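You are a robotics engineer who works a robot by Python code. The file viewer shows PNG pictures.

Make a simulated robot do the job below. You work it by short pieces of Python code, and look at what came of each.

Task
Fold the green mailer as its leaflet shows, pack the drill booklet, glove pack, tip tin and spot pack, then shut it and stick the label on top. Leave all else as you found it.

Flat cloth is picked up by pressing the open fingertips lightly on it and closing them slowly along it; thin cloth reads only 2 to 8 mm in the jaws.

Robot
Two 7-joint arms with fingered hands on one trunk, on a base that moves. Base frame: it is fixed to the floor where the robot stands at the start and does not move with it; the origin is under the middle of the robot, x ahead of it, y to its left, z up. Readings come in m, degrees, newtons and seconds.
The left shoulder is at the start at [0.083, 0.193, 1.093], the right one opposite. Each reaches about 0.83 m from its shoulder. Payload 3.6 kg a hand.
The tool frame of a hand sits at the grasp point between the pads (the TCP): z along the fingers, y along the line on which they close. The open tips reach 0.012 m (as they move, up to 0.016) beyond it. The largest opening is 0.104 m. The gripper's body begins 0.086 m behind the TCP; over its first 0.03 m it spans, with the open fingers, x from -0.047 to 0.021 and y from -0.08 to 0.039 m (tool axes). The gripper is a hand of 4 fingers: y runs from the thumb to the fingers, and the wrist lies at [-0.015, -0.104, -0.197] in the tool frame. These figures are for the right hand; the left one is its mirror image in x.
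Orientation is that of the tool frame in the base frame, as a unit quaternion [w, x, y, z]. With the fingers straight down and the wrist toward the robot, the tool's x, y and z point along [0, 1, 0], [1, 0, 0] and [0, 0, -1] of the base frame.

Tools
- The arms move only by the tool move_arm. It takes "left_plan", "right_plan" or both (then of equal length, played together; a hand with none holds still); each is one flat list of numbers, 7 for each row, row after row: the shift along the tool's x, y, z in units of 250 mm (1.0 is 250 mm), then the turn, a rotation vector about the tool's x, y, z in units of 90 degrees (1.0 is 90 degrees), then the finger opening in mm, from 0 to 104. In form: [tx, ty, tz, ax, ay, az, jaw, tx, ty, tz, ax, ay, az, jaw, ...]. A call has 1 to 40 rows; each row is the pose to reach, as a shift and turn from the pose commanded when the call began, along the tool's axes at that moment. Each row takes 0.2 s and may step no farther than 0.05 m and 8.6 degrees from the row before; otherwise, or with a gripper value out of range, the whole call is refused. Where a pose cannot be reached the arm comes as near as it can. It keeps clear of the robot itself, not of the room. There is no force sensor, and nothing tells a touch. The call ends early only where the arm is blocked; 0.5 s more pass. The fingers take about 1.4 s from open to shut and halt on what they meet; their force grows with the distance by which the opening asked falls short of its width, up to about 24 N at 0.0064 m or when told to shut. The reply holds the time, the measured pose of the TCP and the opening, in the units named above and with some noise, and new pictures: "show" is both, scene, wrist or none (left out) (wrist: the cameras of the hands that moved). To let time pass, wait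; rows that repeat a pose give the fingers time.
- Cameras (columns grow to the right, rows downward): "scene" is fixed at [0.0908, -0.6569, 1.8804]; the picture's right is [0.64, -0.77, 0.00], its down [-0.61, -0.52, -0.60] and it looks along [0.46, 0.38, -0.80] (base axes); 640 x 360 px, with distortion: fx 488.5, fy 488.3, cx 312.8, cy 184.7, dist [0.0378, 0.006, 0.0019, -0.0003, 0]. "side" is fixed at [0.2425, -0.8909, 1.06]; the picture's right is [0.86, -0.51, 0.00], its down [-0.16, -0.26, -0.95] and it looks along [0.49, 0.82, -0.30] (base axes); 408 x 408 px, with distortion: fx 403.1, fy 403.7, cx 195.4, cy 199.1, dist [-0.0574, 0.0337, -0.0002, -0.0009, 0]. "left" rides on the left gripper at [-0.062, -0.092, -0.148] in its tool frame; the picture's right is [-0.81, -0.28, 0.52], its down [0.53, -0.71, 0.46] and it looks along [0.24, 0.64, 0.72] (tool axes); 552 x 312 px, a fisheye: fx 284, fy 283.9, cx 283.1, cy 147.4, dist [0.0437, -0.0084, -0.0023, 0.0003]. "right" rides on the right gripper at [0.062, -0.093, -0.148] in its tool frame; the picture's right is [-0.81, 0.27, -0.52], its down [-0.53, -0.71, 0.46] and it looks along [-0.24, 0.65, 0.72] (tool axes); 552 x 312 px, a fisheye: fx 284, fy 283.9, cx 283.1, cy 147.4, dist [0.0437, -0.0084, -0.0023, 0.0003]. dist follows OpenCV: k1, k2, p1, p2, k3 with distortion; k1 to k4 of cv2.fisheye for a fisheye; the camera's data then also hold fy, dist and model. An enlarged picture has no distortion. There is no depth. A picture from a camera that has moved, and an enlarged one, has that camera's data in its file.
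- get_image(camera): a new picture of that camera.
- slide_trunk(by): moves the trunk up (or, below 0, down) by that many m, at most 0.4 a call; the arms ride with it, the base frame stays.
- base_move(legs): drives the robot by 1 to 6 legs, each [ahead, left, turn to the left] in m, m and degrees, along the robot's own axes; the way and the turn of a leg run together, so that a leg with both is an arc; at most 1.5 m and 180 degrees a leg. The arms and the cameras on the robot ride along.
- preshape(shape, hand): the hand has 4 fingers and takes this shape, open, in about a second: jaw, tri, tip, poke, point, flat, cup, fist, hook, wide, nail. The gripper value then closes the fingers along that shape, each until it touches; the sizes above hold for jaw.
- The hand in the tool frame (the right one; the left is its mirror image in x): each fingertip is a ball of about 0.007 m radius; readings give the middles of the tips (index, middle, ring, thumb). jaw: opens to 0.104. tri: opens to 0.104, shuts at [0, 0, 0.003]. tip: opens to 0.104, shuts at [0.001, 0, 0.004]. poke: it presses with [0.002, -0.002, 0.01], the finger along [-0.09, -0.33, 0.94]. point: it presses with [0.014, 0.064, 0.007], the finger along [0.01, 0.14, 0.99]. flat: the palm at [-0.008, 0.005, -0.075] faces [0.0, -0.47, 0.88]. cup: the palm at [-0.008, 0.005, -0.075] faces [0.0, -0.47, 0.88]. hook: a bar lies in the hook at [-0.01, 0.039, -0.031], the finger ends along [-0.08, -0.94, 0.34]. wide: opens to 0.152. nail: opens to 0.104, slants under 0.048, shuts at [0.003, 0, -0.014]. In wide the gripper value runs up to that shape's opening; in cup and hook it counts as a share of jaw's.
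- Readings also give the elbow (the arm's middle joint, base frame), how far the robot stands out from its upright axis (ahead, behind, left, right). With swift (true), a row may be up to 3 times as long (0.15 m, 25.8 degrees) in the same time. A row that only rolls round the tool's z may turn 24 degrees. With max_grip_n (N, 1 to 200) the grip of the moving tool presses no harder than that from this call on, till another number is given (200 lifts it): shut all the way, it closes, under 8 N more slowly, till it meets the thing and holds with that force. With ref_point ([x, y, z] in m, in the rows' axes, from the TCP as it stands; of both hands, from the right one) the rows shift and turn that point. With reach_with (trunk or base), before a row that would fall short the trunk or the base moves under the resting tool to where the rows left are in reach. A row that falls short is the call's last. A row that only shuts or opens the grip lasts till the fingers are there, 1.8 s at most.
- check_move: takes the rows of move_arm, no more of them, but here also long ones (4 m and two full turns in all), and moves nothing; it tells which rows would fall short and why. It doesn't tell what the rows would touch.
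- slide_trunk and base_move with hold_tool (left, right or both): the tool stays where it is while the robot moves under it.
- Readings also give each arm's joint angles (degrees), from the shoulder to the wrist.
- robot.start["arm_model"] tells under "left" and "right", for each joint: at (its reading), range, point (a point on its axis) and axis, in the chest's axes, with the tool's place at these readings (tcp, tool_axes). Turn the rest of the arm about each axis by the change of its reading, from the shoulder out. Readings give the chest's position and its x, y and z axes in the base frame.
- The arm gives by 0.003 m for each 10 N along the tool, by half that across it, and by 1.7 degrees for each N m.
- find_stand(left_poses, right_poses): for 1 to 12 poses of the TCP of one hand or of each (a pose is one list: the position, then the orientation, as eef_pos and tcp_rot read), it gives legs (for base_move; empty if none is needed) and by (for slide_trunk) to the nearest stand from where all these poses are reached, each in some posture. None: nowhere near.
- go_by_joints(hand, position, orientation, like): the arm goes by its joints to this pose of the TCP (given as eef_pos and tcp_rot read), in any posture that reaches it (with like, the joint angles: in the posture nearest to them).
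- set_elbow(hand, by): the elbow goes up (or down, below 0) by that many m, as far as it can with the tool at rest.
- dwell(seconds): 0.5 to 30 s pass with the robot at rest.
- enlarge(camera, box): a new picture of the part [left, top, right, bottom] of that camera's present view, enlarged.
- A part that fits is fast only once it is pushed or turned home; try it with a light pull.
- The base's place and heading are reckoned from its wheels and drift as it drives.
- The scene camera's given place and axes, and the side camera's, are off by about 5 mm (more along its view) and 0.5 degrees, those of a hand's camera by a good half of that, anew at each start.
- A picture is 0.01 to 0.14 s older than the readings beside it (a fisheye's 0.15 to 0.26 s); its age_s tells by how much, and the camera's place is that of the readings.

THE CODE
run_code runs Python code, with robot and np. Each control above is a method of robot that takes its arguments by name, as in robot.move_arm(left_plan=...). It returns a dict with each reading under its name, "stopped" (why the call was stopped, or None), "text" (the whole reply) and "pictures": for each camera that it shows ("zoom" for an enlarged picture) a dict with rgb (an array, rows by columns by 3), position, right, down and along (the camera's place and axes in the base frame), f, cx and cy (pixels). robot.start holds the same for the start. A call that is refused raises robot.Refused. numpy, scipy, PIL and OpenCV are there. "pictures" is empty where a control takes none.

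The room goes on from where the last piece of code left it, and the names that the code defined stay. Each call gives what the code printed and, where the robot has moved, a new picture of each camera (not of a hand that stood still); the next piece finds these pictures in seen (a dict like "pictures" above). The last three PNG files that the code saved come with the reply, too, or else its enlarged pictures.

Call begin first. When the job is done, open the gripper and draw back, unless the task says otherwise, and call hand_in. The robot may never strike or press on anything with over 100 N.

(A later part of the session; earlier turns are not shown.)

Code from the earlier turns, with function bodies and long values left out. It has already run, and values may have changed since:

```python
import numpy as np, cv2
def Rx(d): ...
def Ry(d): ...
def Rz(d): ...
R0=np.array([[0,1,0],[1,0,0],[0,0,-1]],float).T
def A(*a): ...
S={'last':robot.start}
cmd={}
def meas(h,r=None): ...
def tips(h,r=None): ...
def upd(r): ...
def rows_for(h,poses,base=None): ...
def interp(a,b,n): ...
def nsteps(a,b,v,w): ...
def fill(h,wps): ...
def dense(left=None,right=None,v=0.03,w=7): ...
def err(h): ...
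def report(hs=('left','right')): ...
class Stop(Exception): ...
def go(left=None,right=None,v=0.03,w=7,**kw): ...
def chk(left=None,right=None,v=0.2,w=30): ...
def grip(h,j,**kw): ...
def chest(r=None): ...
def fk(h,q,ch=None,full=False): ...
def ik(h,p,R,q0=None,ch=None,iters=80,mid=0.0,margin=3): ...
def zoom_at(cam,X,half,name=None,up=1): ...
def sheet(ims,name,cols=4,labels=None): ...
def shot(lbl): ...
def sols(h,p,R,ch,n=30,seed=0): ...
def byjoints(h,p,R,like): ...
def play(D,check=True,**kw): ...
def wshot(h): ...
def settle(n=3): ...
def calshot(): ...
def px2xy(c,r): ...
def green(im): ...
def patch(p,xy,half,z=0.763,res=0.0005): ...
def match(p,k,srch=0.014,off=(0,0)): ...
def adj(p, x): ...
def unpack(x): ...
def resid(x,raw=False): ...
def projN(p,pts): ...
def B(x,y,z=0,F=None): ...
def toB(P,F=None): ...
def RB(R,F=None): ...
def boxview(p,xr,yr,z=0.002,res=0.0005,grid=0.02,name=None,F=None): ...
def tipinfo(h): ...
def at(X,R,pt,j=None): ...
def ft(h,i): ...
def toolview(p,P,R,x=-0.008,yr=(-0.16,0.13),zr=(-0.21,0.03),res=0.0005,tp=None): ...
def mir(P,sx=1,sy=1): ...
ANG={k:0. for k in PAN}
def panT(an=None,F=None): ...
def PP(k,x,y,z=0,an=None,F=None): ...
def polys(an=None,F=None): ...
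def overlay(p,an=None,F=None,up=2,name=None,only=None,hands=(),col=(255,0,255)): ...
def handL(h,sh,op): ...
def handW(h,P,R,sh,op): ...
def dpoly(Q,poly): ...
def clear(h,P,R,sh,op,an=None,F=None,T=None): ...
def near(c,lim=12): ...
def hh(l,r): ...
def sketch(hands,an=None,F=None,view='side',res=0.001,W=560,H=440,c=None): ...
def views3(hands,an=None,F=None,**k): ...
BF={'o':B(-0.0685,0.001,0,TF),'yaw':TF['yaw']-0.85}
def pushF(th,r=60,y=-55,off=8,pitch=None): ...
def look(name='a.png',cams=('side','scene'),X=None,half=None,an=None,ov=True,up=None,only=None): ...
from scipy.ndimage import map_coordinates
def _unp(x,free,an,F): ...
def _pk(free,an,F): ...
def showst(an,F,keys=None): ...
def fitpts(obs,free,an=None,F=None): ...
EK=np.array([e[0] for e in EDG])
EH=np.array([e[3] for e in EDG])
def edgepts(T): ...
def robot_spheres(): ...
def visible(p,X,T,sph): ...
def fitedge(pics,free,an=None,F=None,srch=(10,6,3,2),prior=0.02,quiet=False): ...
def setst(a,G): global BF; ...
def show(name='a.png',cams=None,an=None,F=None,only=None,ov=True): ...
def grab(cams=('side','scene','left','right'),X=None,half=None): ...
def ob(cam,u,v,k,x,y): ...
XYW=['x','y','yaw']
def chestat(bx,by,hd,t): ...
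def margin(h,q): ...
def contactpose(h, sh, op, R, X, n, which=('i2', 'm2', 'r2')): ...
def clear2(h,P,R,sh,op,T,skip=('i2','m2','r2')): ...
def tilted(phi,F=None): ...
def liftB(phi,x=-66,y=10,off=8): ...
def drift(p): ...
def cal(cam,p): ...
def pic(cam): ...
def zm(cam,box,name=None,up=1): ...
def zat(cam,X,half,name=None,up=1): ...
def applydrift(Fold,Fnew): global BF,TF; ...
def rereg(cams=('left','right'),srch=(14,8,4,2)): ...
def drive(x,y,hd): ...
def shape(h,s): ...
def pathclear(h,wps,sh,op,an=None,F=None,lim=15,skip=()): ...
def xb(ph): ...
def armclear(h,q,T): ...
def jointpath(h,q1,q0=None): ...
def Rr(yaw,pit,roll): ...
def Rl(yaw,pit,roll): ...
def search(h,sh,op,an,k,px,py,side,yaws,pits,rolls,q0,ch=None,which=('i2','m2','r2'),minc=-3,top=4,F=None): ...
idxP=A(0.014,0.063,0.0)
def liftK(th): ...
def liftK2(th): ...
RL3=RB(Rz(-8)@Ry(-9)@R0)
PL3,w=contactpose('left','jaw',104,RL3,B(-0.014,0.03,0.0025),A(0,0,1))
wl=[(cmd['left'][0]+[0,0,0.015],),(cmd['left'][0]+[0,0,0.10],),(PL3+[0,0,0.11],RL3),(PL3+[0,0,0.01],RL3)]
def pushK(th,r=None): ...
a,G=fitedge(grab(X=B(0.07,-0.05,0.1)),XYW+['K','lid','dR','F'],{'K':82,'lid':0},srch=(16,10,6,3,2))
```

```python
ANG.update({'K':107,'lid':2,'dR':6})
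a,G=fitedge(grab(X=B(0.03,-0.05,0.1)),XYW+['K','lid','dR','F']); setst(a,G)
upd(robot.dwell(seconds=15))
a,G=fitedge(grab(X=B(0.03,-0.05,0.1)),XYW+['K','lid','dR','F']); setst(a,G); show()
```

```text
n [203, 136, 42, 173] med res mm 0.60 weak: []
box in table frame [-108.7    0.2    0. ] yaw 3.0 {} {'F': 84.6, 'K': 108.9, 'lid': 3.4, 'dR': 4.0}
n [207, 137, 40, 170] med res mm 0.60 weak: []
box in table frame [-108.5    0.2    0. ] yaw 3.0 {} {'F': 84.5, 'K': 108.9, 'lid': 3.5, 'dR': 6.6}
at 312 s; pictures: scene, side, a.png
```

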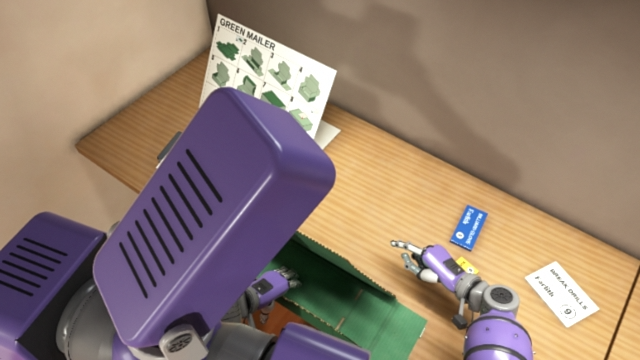

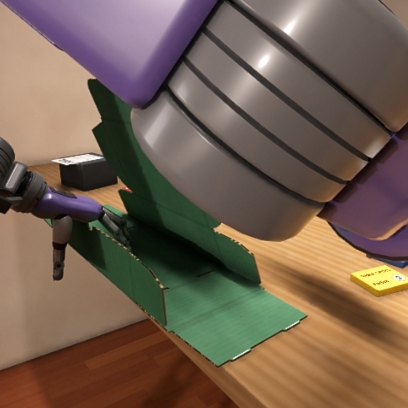

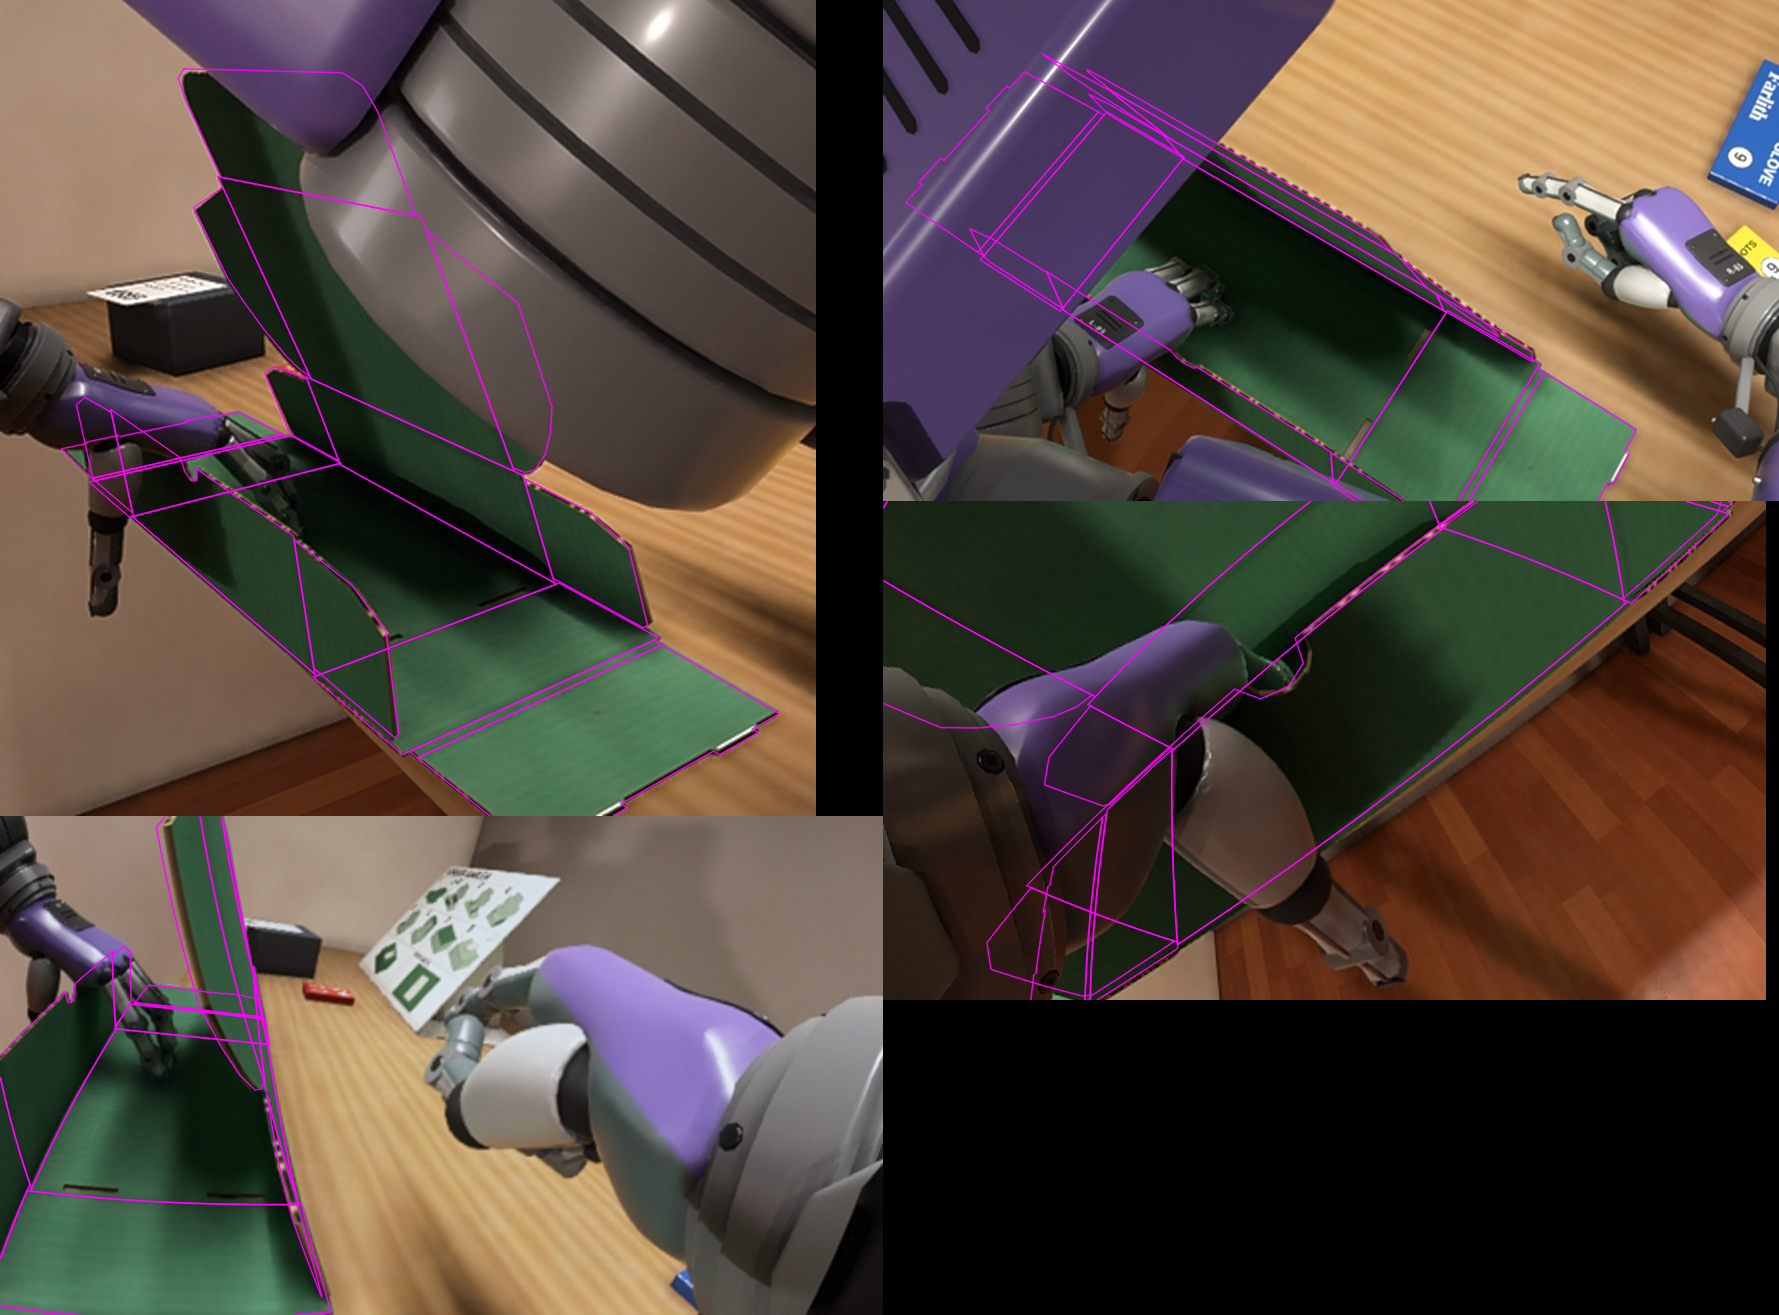

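```python
def backK(th,lid=0,dR=0,r=175,y=-135,off=8.5):
    an={'K':th,'lid':lid,'dR':dR}; R=Rr(50,np.interp(th,[60,110],[-30,-45]),0); return at(PP('dR' if y<-114.5 else 'lid',80.5+r,y,off,an),R,idxP),an
for th in (109,90,70,55):
    (P,R,_),an=backK(th); print(th,near(clear('right',P,R,'point',0,an)))
(P,R,_),an=backK(109,3.5,6,off=25)
wr=[(cmd['right'][0]+[0,-0.07,0.01],),(P+RB(np.eye(3))@A(0.03,-0.12,0),R),(P+RB(np.eye(3))@A(-0.015,-0.08,0),R),(P,R)]
pathclear('right',wr,'point',0)
go(right=wr,v=0.02)
def pushback(th,dw=0):
    k0=ANG['K']; ths=np.linspace(k0,th,6); s=np.clip((k0-ths)/25,0,1)
    go(right=[backK(t,-4*u,-6*u)[0] for t,u in zip(ths,s)],v=0.008,quiet=True)
    a,G=fitedge(grab(X=B(0.07,-0.05,0.1)),XYW+['K','lid','dR'],{'K':th,'lid':-4,'dR':-5},prior=0.05)
    if dw: upd(robot.dwell(seconds=dw))
    go(right=[backK(t,-4*u,-6*u)[0] for t,u in zip(ths[::-1],s[::-1])]+[backK(k0,3,5,off=22)[0]],v=0.012,quiet=True)
    return G
def measure(free,guess,G=None,X=None,grid=None,name='a.png',cams=('side','scene','left','right')):
    pics=grab(cams,X=X); best=None
    for g in (grid or [{}]):
        an=dict(guess,**g); a,Gx=fitedge(pics,free,an,G,prior=0.06,quiet=True); sc_=edgescore(pics,a,Gx)
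        if best is None or sc_>best[0]: best=(sc_,a,Gx)
    print('score %.0f'%best[0],end=' '); showst(best[1],best[2]); setst(best[1],best[2]); show(name); return best[1]
def edgescore(pics,a,G):
    T=panT(a,G); X,D=edgepts(T); sph=robot_spheres(); tot=0; use=~EH|np.array([abs(a[k])>35 for k in EK])
    for p in pics:
        im=cv2.GaussianBlur(p['rgb'].astype(np.float32),(0,0),0.8); g=green(im); l=np.log(im.mean(2)+12)
        idx=np.where(visible(p,X,T,sph)&use)[0]; uv=projN(p,X[idx]); t=projN(p,X[idx]+0.002*D[idx])-uv; t/=np.linalg.norm(t,axis=1,keepdims=True)+1e-9; n=np.c_[-t[:,1],t[:,0]]
        H,W=g.shape; ins=(uv[:,0]>3)&(uv[:,0]<W-4)&(uv[:,1]>3)&(uv[:,1]<H-4)
        f=lambda I,o:map_coordinates(I,[uv[:,1]+n[:,1]*o,uv[:,0]+n[:,0]*o],order=1,mode='nearest')
        e=np.max([np.abs(f(g,o+1)-f(g,o-1))*3+np.abs(f(l,o+1)-f(l,o-1))*0.6 for o in(-1,0,1)],0)*(np.maximum(f(g,3),f(g,-3))>0.07)
        tot+=(np.minimum(1,e/0.25)-0.25)[ins].sum()
    return tot
G=pushback(72)
measure(XYW+['K','lid','dR'],{'lid':0,'dR':3},G,X=B(0.05,-0.05,0.1),grid=[{'K':k} for k in (84,92,100)]);
```

```text
109 dR:-0(i2)
90 dR:0(i2)
70 dR:0(i2)
55 dR:0(i2)
right min clearance (np.float64(16.5), 'dR', 'i2') at 23 of 24
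R p [ 0.477  -0.4765  0.872 ] err mm [0.9 1.  1.1] deg [-0.  -0.3  0.3] open 0.0 q [ -18   35    8  117  128  -29 -100] elb [ 0.12 -0.78  1.02]
n [186, 106, 55, 156] med res mm 0.62 weak: []
box in table frame [-109.    -1.1    0. ] yaw 3.1 {} {'F': 84.5, 'K': 70.1, 'lid': -1.9, 'dR': 6.3}
score 283 box in table frame [-107.9    0.3    0. ] yaw 2.9 {} {'F': 84.5, 'K': 86.5, 'lid': -1.4, 'dR': 4.6}
at 325 s; pictures: scene, right, side, a.png
```

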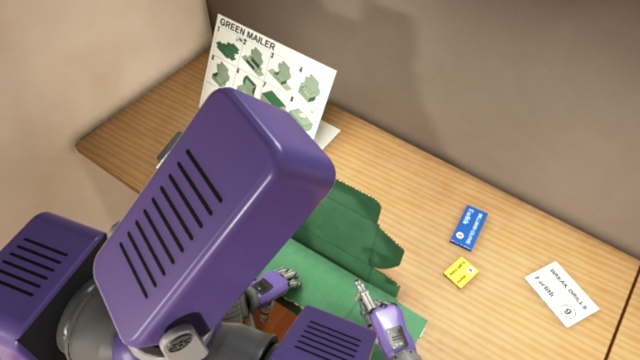

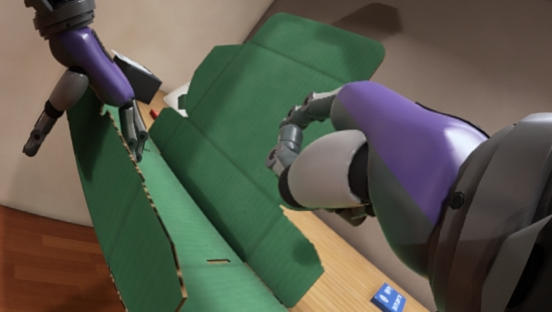

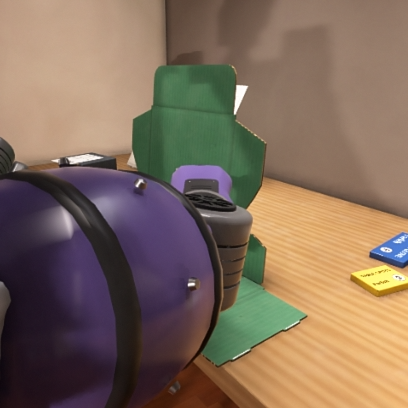

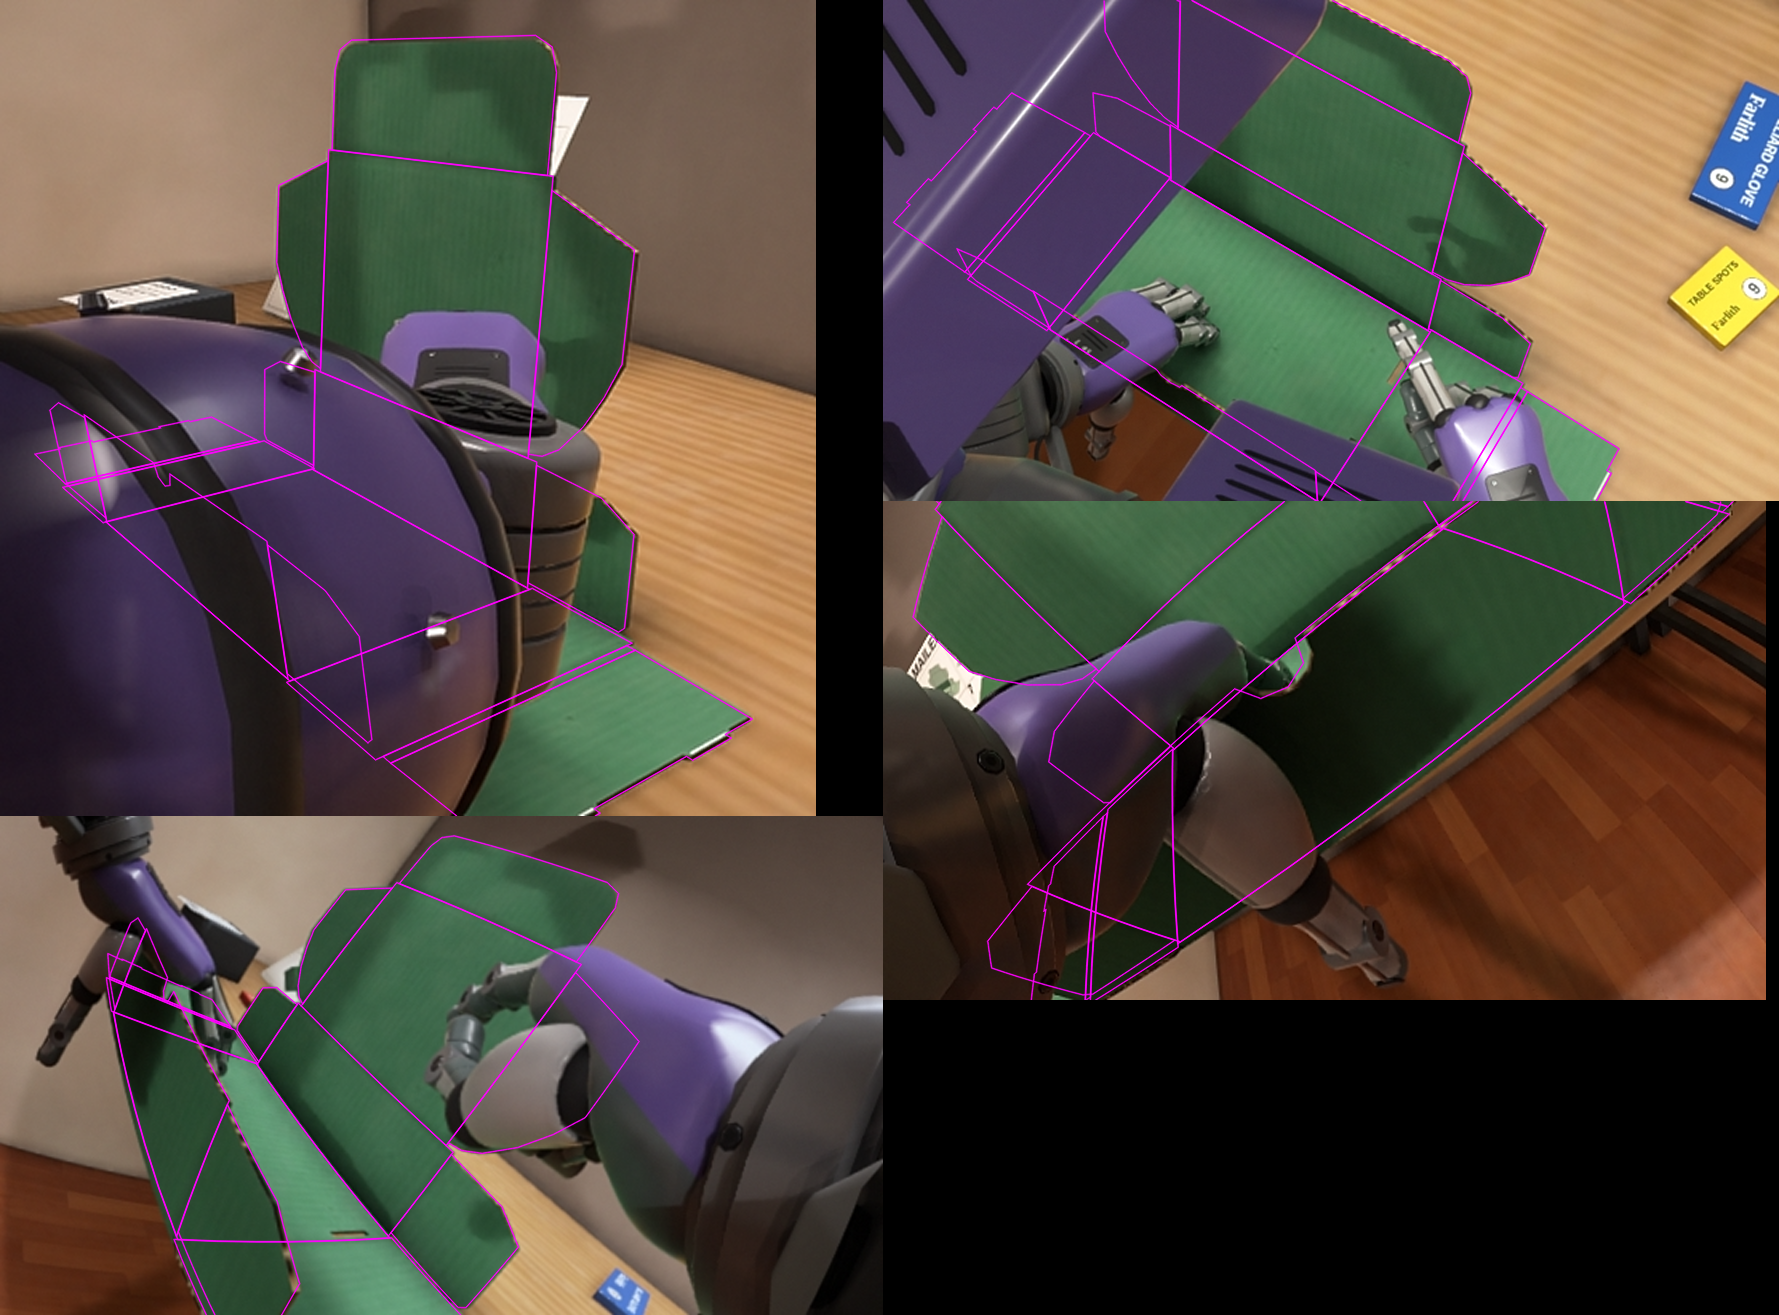

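```python
ANG['dR']=5
RL=RB(Rz(-78)@R0); PL=B(0.010,0.02,0.013)
print(near(clear('left',PL,RL,'jaw',104),25),near(clear('left',PL,RL,'jaw',104,{'F':124}),25))
wl=[(cmd['left'][0]+[0,0,0.015],),(cmd['left'][0]+[0,0,0.115],),(PL+[-0.01,0,0.10],RL),(PL+[0,0,0.012],RL)]
pathclear('left',wl,'jaw',104,skip=('m2','t2','i2'))
def pushF2(th,r=62,y=-70,off=8.5):
    return at(PP('F',-80.5-r,y,-off,{'F':th}),Rr(30,np.interp(th,[85,125],[-35,-15]),0),idxP)
for th in (85,105,122): 
    P,R,_=pushF2(th); print(th,near(clear('right',P,R,'point',0,{'F':th})),hh((PL,RL,'jaw',104),(P,R,'point',0)))
P,R,_=pushF2(84,off=25)
wr=[(cmd['right'][0]+[-0.06,-0.03,-0.0],),(P+[-0.02,-0.02,0.06],R),(P,R)]
pathclear('right',wr,'point',0); chk(right=wr)
```

```text
base:-0(m2) K:22(r1) table:2(m2) base:-0(m2) F:25(t0) K:22(r1) table:2(m2)
left min clearance (np.float64(9.8), 'F', 'palm') at 0 of 26
85 F:-0(i2) (97, 'i0', 'i2')
105 F:-0(i2) (77, 'i0', 'i2')
122 F:-0(i2) (62, 'i0', 'i2')
right min clearance (np.float64(16.8), 'F', 'i2') at 17 of 18
every row is in reach
right fingertips at the last pose, as now bent (base frame): [[0.379, -0.381, 0.822], [0.32, -0.454, 0.828], [0.325, -0.469, 0.831], [0.343, -0.402, 0.825]]
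at 325 s; pictures: scene, side
```

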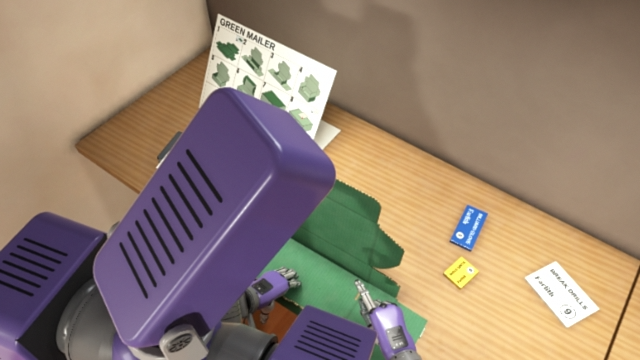

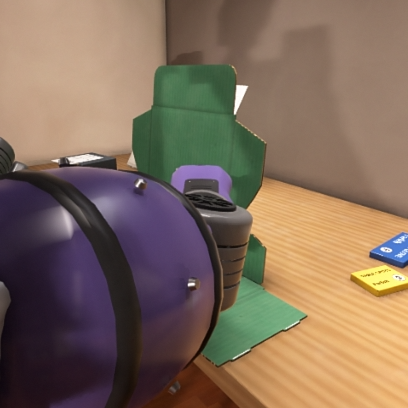

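```python
go(left=wl[:1],v=0.005,quiet=True); go(left=wl[1:],v=0.02,quiet=True)
go(left=[(PL+[0,0,-0.007],RL)],v=0.003); print(tipinfo('left'))
go(right=wr,v=0.02)
go(right=[pushF2(th) for th in (85,95,105,113,121)],v=0.005)
a,G=fitedge(grab(),XYW+['F'],{'F':119},prior=0.05)
upd(robot.dwell(seconds=5))
go(right=[pushF2(th) for th in (113,105,95,85)]+[pushF2(84,off=25)],v=0.01,quiet=True)
measure(XYW+['F','K'],{},G,grid=[{'F':k} for k in (86,94)]);
```

```text
L p [ 0.4862 -0.2795  0.7715] err mm [-3.  -0.4  4.5] deg [-0.8 -0.7 -0.4] open 0.1 q [ 57  24 -61  86  70 -58 -49] elb [ 0.21 -0.04  1.01]
tipsZ [10.   9.  12.1  7.8] local [ 59.2   1.5  57.4   2.6  58.3  -0.4 -60.    1.7]
R p [ 0.3426 -0.4247  0.7843] err mm [-2.6 -0.4 -0.8] deg [ 0.1  0.1 -0.2] open 0.0959 q [ -35    2   -2  120  116  -16 -123] elb [-0.04 -0.65  1.04]
R p [ 0.3936 -0.422   0.8036] err mm [-0.3  1.1  2.3] deg [ 0.2 -0.1  0.1] open 0.0959 q [  -8   45  -34  133  152   41 -126] elb [ 0.17 -0.79  1.02]
n [156, 128, 96, 99] med res mm 0.56 weak: []
box in table frame [-109.7   -0.9    0. ] yaw 3.4 {} {'F': 119.4, 'K': 86.5, 'lid': -1.4, 'dR': 5.0}
score 341 box in table frame [-108.     0.1    0. ] yaw 3.1 {} {'F': 90.6, 'K': 86.4, 'lid': -1.4, 'dR': 5.0}
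at 349 s; pictures: scene, right, left, side, a.png
```

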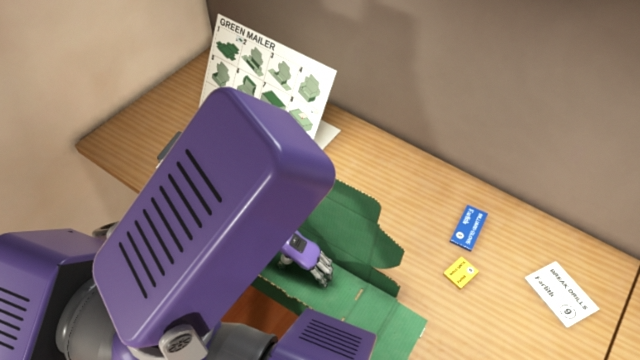

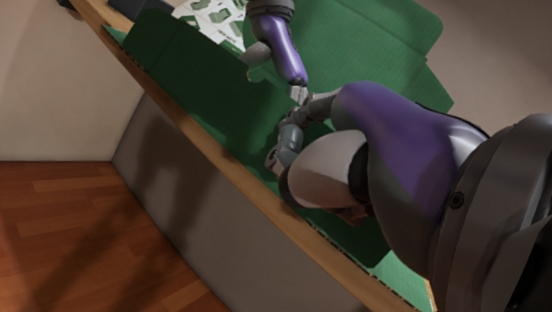

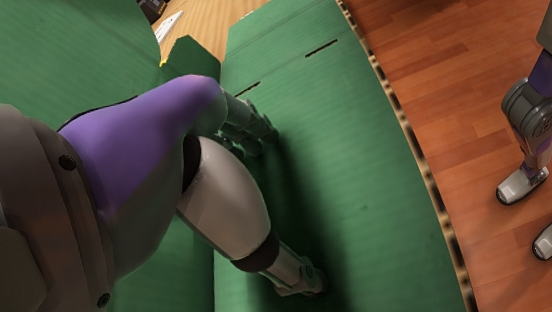

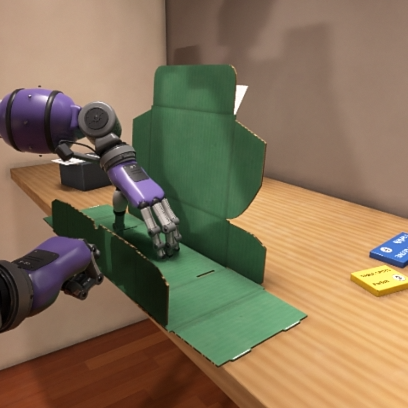

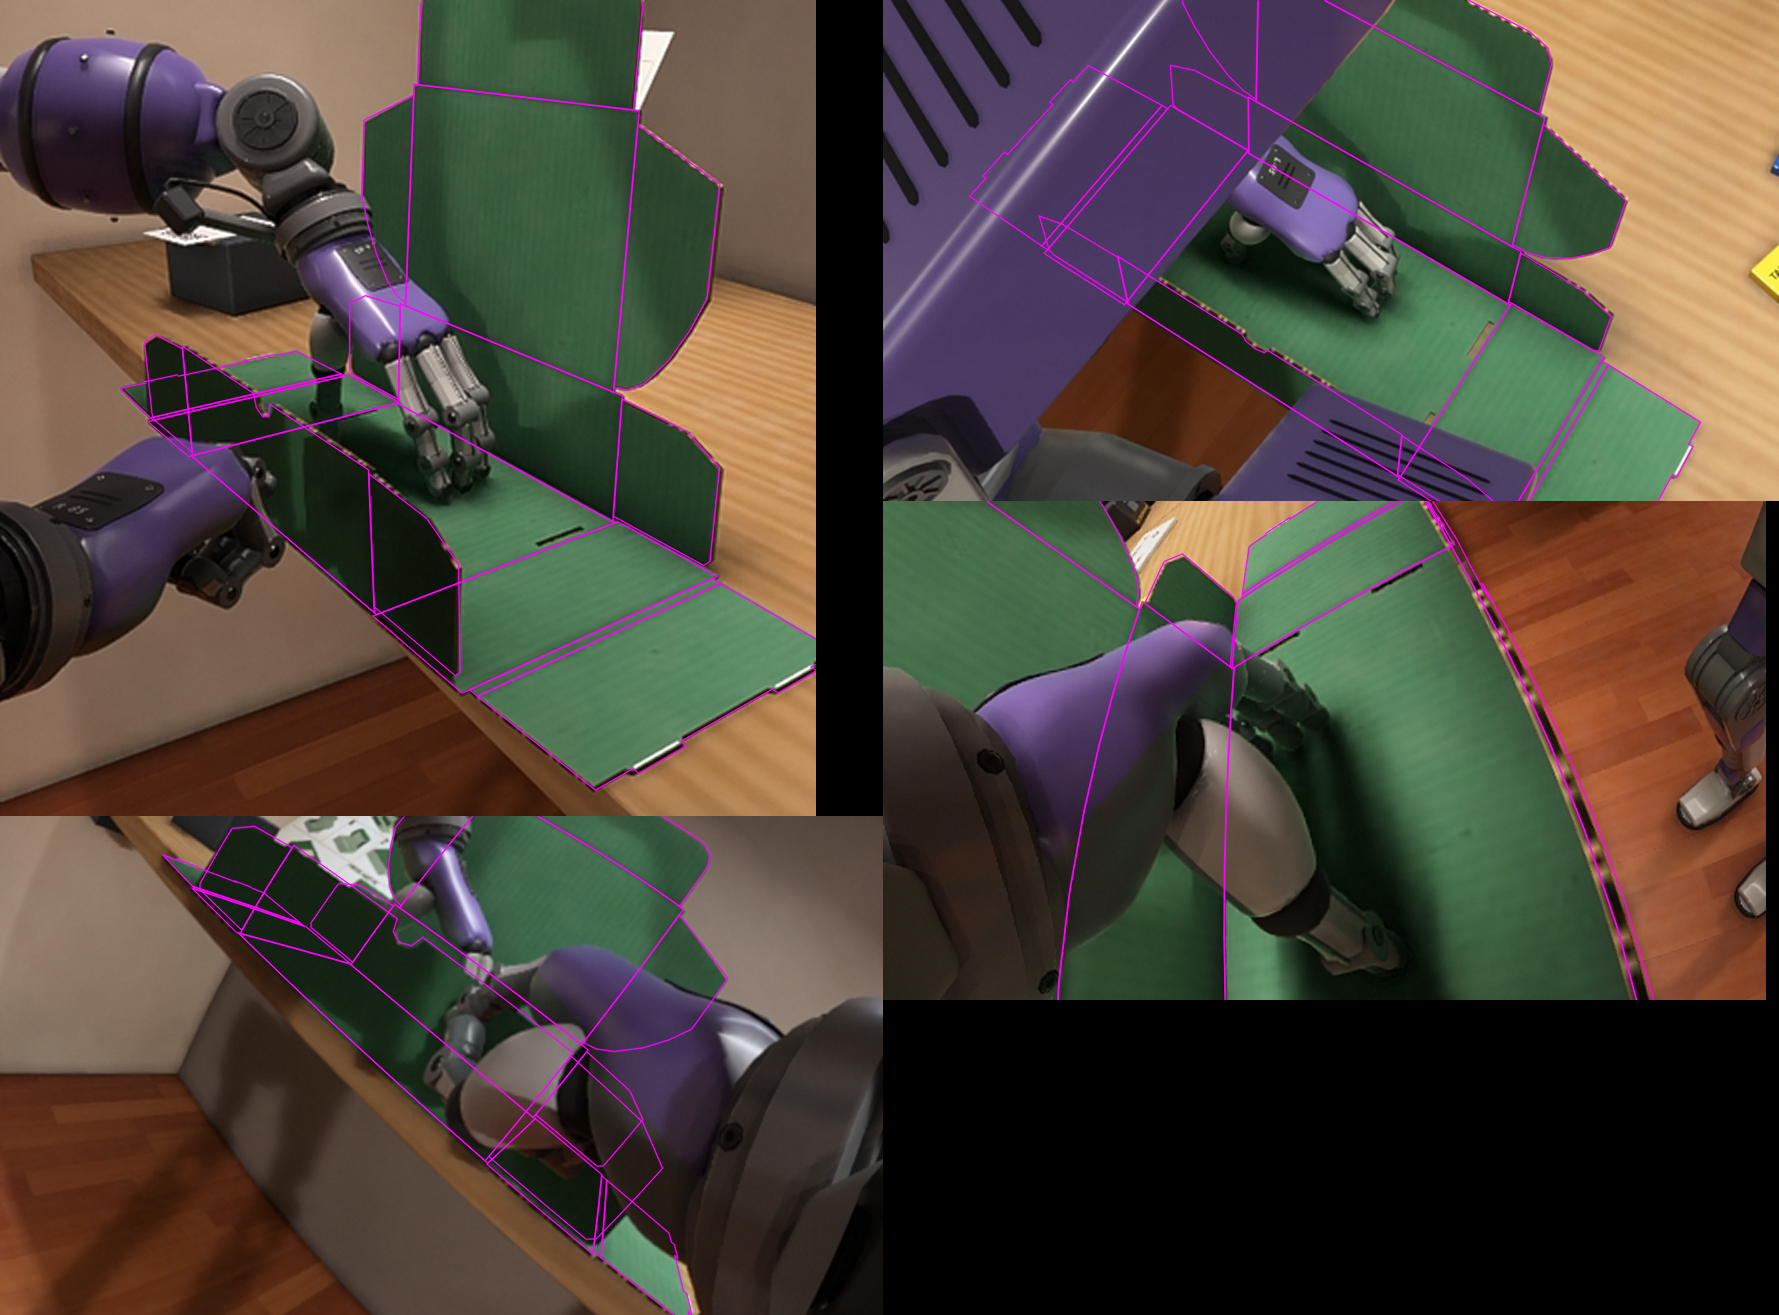

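```python
def idx(h): return idxP*([1,1,1] if h=='right' else [-1,1,1])
def pushE(h,k,th,r=57,zc=24,off=8.5):
    sy=-1 if k[2]=='R' else 1; sx=-1 if k[1]=='F' else 1
    X=PP(k,sx*(80.5+zc),sy*(122+r),-off,{k:th})
    yaw=np.interp(th,[0,60,125],[35,70,100]) if k[1]=='F' else np.interp(th,[0,50,125],[92,85,75])
    R=RB(Rz(-sy*yaw)@Ry(-22)@R0); return at(X,R,idx(h))
def earcheck(h,k,q0,ths=(0,30,60,90,125)):
    o='left' if h=='right' else 'right'
    for th in ths:
        P,R,_=pushE(h,k,th); q,e=ik(h,P,R,q0,mid=0.1); a={k:th}
        print(k,th,near(clear(h,P,R,'point',0,a)),np.round(q),round(e,4),armclear(h,q,panT(a)),'| other',near(clear(o,*meas(o),'jaw',100,a),15))
earcheck('right','eFR',[10,30,-30,100,60,-30,-30]); ANG['eFR']=90
earcheck('right','eKR',[50,30,-30,70,100,-60,-70]); ANG['eFR']=0
```

```text
eFR 0 eFR:-0(i2) [-35.  40.  -2. 119.  46.   1. -23.] 0.0 (192, 'table') | other base:-2(t2) table:1(t2)
eFR 30 eFR:-0(i2) [ -0.  75. -44. 110.  60.  19. -19.] 0.0 (132, 'table') | other base:-2(t2) table:1(t2)
eFR 60 eFR:-0(i2) [ -4.  43.  -0.  99. 106. -48. -88.] 0.0 (100, 'table') | other base:-2(t2) table:1(t2)
eFR 90 eFR:-0(i2) [ 13.  44. -11.  90. 106. -59. -92.] 0.0 (100, 'table') | other base:-2(t2) table:1(t2)
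eFR 125 eFR:-0(i2) [ 29.  42. -25.  80. 105. -71. -97.] 0.0 (96, 'dR') | other base:-2(t2) table:1(t2)
eKR 0 eKR:-1(i1) [  51.   36.  -21.   40.  103.  -85. -111.] 0.0 (100, 'table') | other base:-2(t2) table:1(t2)
eKR 30 eKR:0(i2) [  36.   40.  -15.   60.  105.  -77. -102.] 0.0 (102, 'table') | other base:-2(t2) table:1(t2)
eKR 60 eKR:-0(i2) [ 25.  41. -10.  75. 104. -69. -95.] 0.0 (103, 'table') | other base:-2(t2) table:1(t2)
eKR 90 eKR:-0(i2) [ 19.  41. -10.  84. 102. -61. -88.] 0.0 (104, 'table') | other base:-2(t2) table:1(t2)
eKR 125 eKR:-0(i2) [ 18.  40. -14.  90.  98. -52. -81.] 0.0 (104, 'table') | other base:-2(t2) table:1(t2)
at 349 s; pictures: none, as the robot has not moved
```

```python
def foldear(h,k,thmax=121,dw=5,th0=0):
    ths=[t for t in (0,15,30,45,60,75,90,105) if t>=th0 and t<thmax-4]+[thmax]
    go(**{h:[pushE(h,k,t) for t in ths]},v=0.006)
    a,G=fitedge(grab(),XYW+[k,k[1]],{k:thmax-2},prior=0.06)
    if dw: upd(robot.dwell(seconds=dw))
    go(**{h:[pushE(h,k,t) for t in (105,90,78)]+[pushE(h,k,78,off=30)]},v=0.01,quiet=True)
    return measure(XYW+[k,k[1]],{},G,grid=[{k:v} for v in (76,88,100)])
P,R,_=pushE('right','eFR',0,off=25)
wr=[(cmd['right'][0]+[-0.01,-0.04,-0.01],),(P,R)]
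pathclear('right',wr,'point',0)
go(right=wr,v=0.02)
foldear('right','eFR');
```

```text
right min clearance (np.float64(16.2), 'eFR', 'i2') at 8 of 9
R p [ 0.3645 -0.5381  0.7627] err mm [ 1.2  1.5 -0.2] deg [ 0.3 -0.  -0.3] open 0.0959 q [-35  52 -13 120  87  16 -59] elb [ 0.13 -0.84  1.1 ]
R p [ 0.4933 -0.4556  0.7635] err mm [-1.4  0.   1.5] deg [-0.  -0.2 -0.1] open 0.0959 q [ 68  59 -94  82 -25  44  60] elb [ 0.4  -0.76  1.11]
n [187, 121, 89, 99] med res mm 0.52 weak: []
box in table frame [-108.3   -0.4    0. ] yaw 3.1 {} {'F': 90.8, 'K': 86.4, 'lid': -1.4, 'eFR': 123.8, 'dR': 5.0}
score 389 box in table frame [-108.    -0.3    0. ] yaw 3.1 {} {'F': 88.4, 'K': 86.4, 'lid': -1.4, 'eFR': 95.7, 'dR': 5.0}
at 370 s; pictures: scene, right, side, a.png
```

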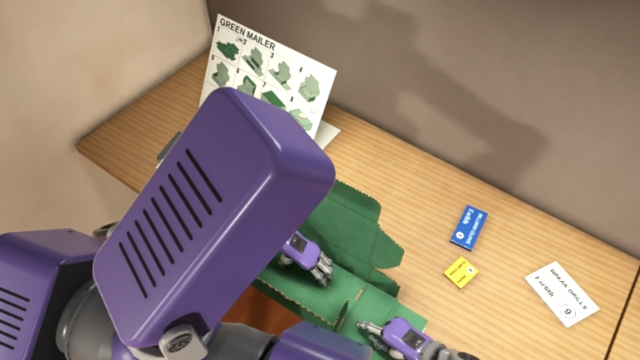

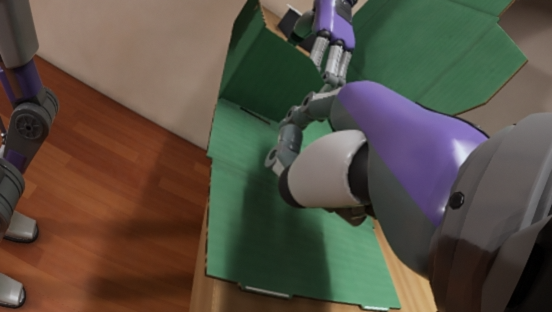

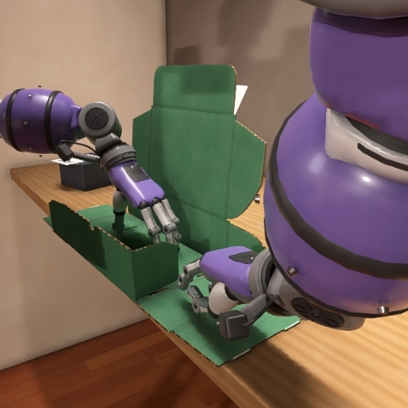

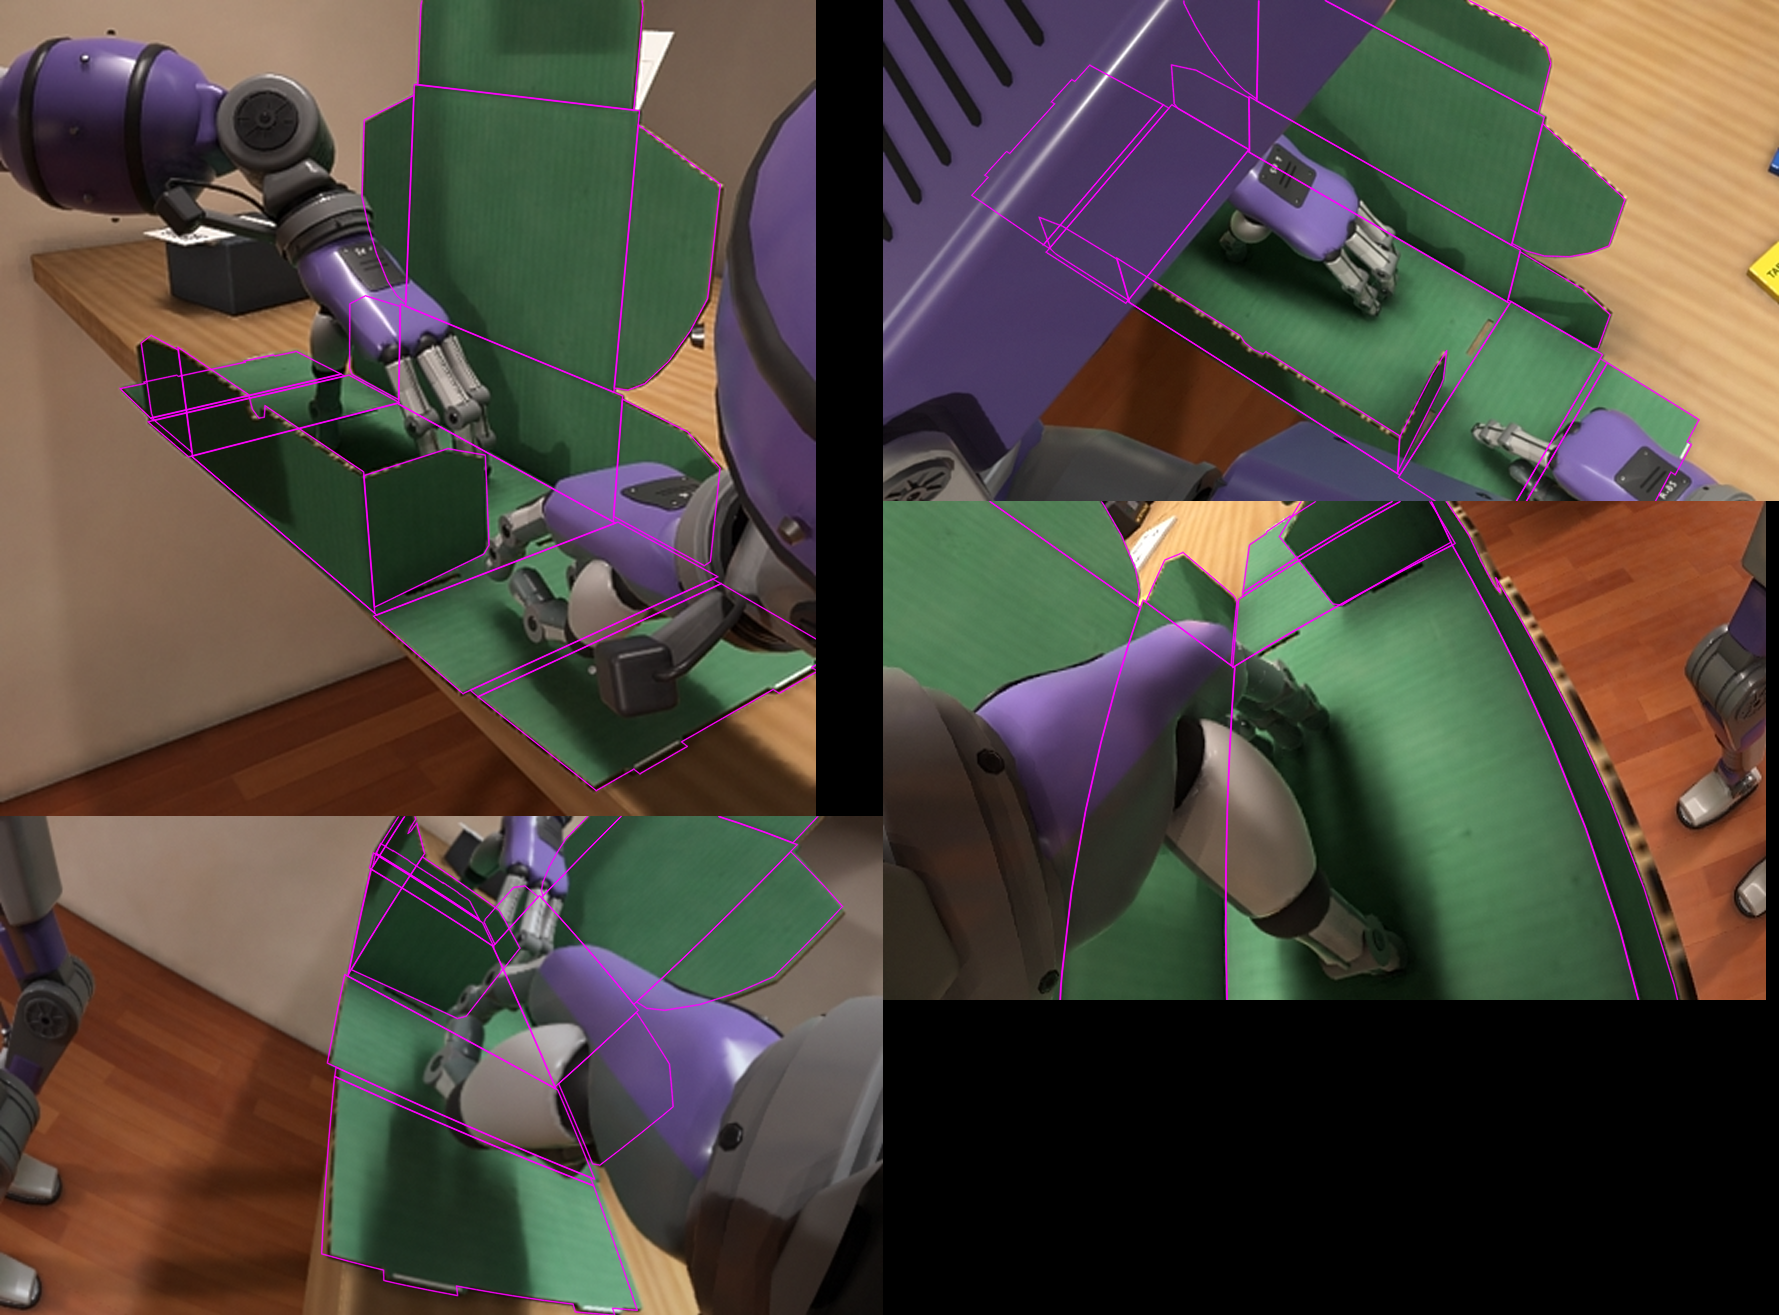

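```python
P,R,_=pushE('right','eKR',0,off=24); P2,R2,_=pushE('right','eKR',0,r=110,off=24)
wr=[(cmd['right'][0]+Rz(BF['yaw'])@A(0,-0.075,0.005),),(P2,R2),(P,R)]
pathclear('right',wr,'point',0)
go(right=wr,v=0.02)
foldear('right','eKR',thmax=114);
```

```text
right min clearance (np.float64(14.8), 'eKR', 'i1') at 20 of 21
right hand would fall short: row 12, 13 (row 12: the arm is stretched; short by 0.011 m and 1.0 degrees; another posture of the arm reaches the last pose; with reach_with the robot looks for a place from which the rows are in reach)
right fingertips at the last pose, as now bent (base frame): [[0.608, -0.466, 0.785], [0.644, -0.547, 0.812], [0.66, -0.549, 0.815], [0.61, -0.505, 0.798]]
Traceback (most recent call last):
  File "code67", line 5, in <module>
    go(right=wr,v=0.02)
    ~~^^^^^^^^^^^^^^^^^
  File "code13", line 8, in play
    print(r['text']); raise Stop('reach')
                      ^^^^^^^^^^^^^^^^^^^
Stop: reach
at 372 s; pictures: scene, side
```

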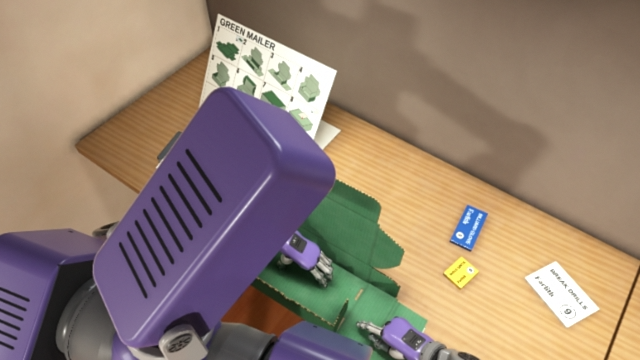

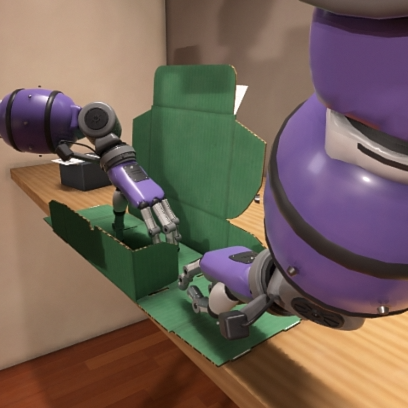

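```python
P,R,_=pushE('right','eKR',0,off=17); X2=PP('eKR',80.5+26,-(122+98),-17); R2=RB(Rz(80)@Ry(-22)@R0)
wr=[(cmd['right'][0]+Rz(BF['yaw'])@A(0,-0.07,0.005),),at(X2,R2,idxP),(P,R)]
pathclear('right',wr,'point',0)
go(right=wr,v=0.015)
foldear('right','eKR',thmax=114);
```

```text
right min clearance (np.float64(7.7), 'eKR', 'i1') at 15 of 17
R p [ 0.6231 -0.5206  0.7618] err mm [-0.1  2.   0.3] deg [ 0.2 -0.1 -0.1] open 0.0963 q [ 70  44 -84  35 -23  73  56] elb [ 0.43 -0.69  1.08]
R p [ 0.5283 -0.4598  0.7663] err mm [1.1 3.3 0.3] deg [ 0.1 -0.1  0.2] open 0.0 q [ 59  64 -85  89 -14  26  59] elb [ 0.37 -0.78  1.11]
n [204, 138, 85, 91] med res mm 0.58 weak: []
box in table frame [-108.1   -0.6    0. ] yaw 3.0 {} {'F': 88.4, 'K': 92.9, 'lid': -1.4, 'eFR': 95.7, 'eKR': 121.3, 'dR': 5.0}
score 364 box in table frame [-108.2   -0.1    0. ] yaw 3.0 {} {'F': 88.4, 'K': 92.8, 'lid': -1.4, 'eFR': 95.7, 'eKR': 95.2, 'dR': 5.0}
at 394 s; pictures: scene, right, side, a.png
```

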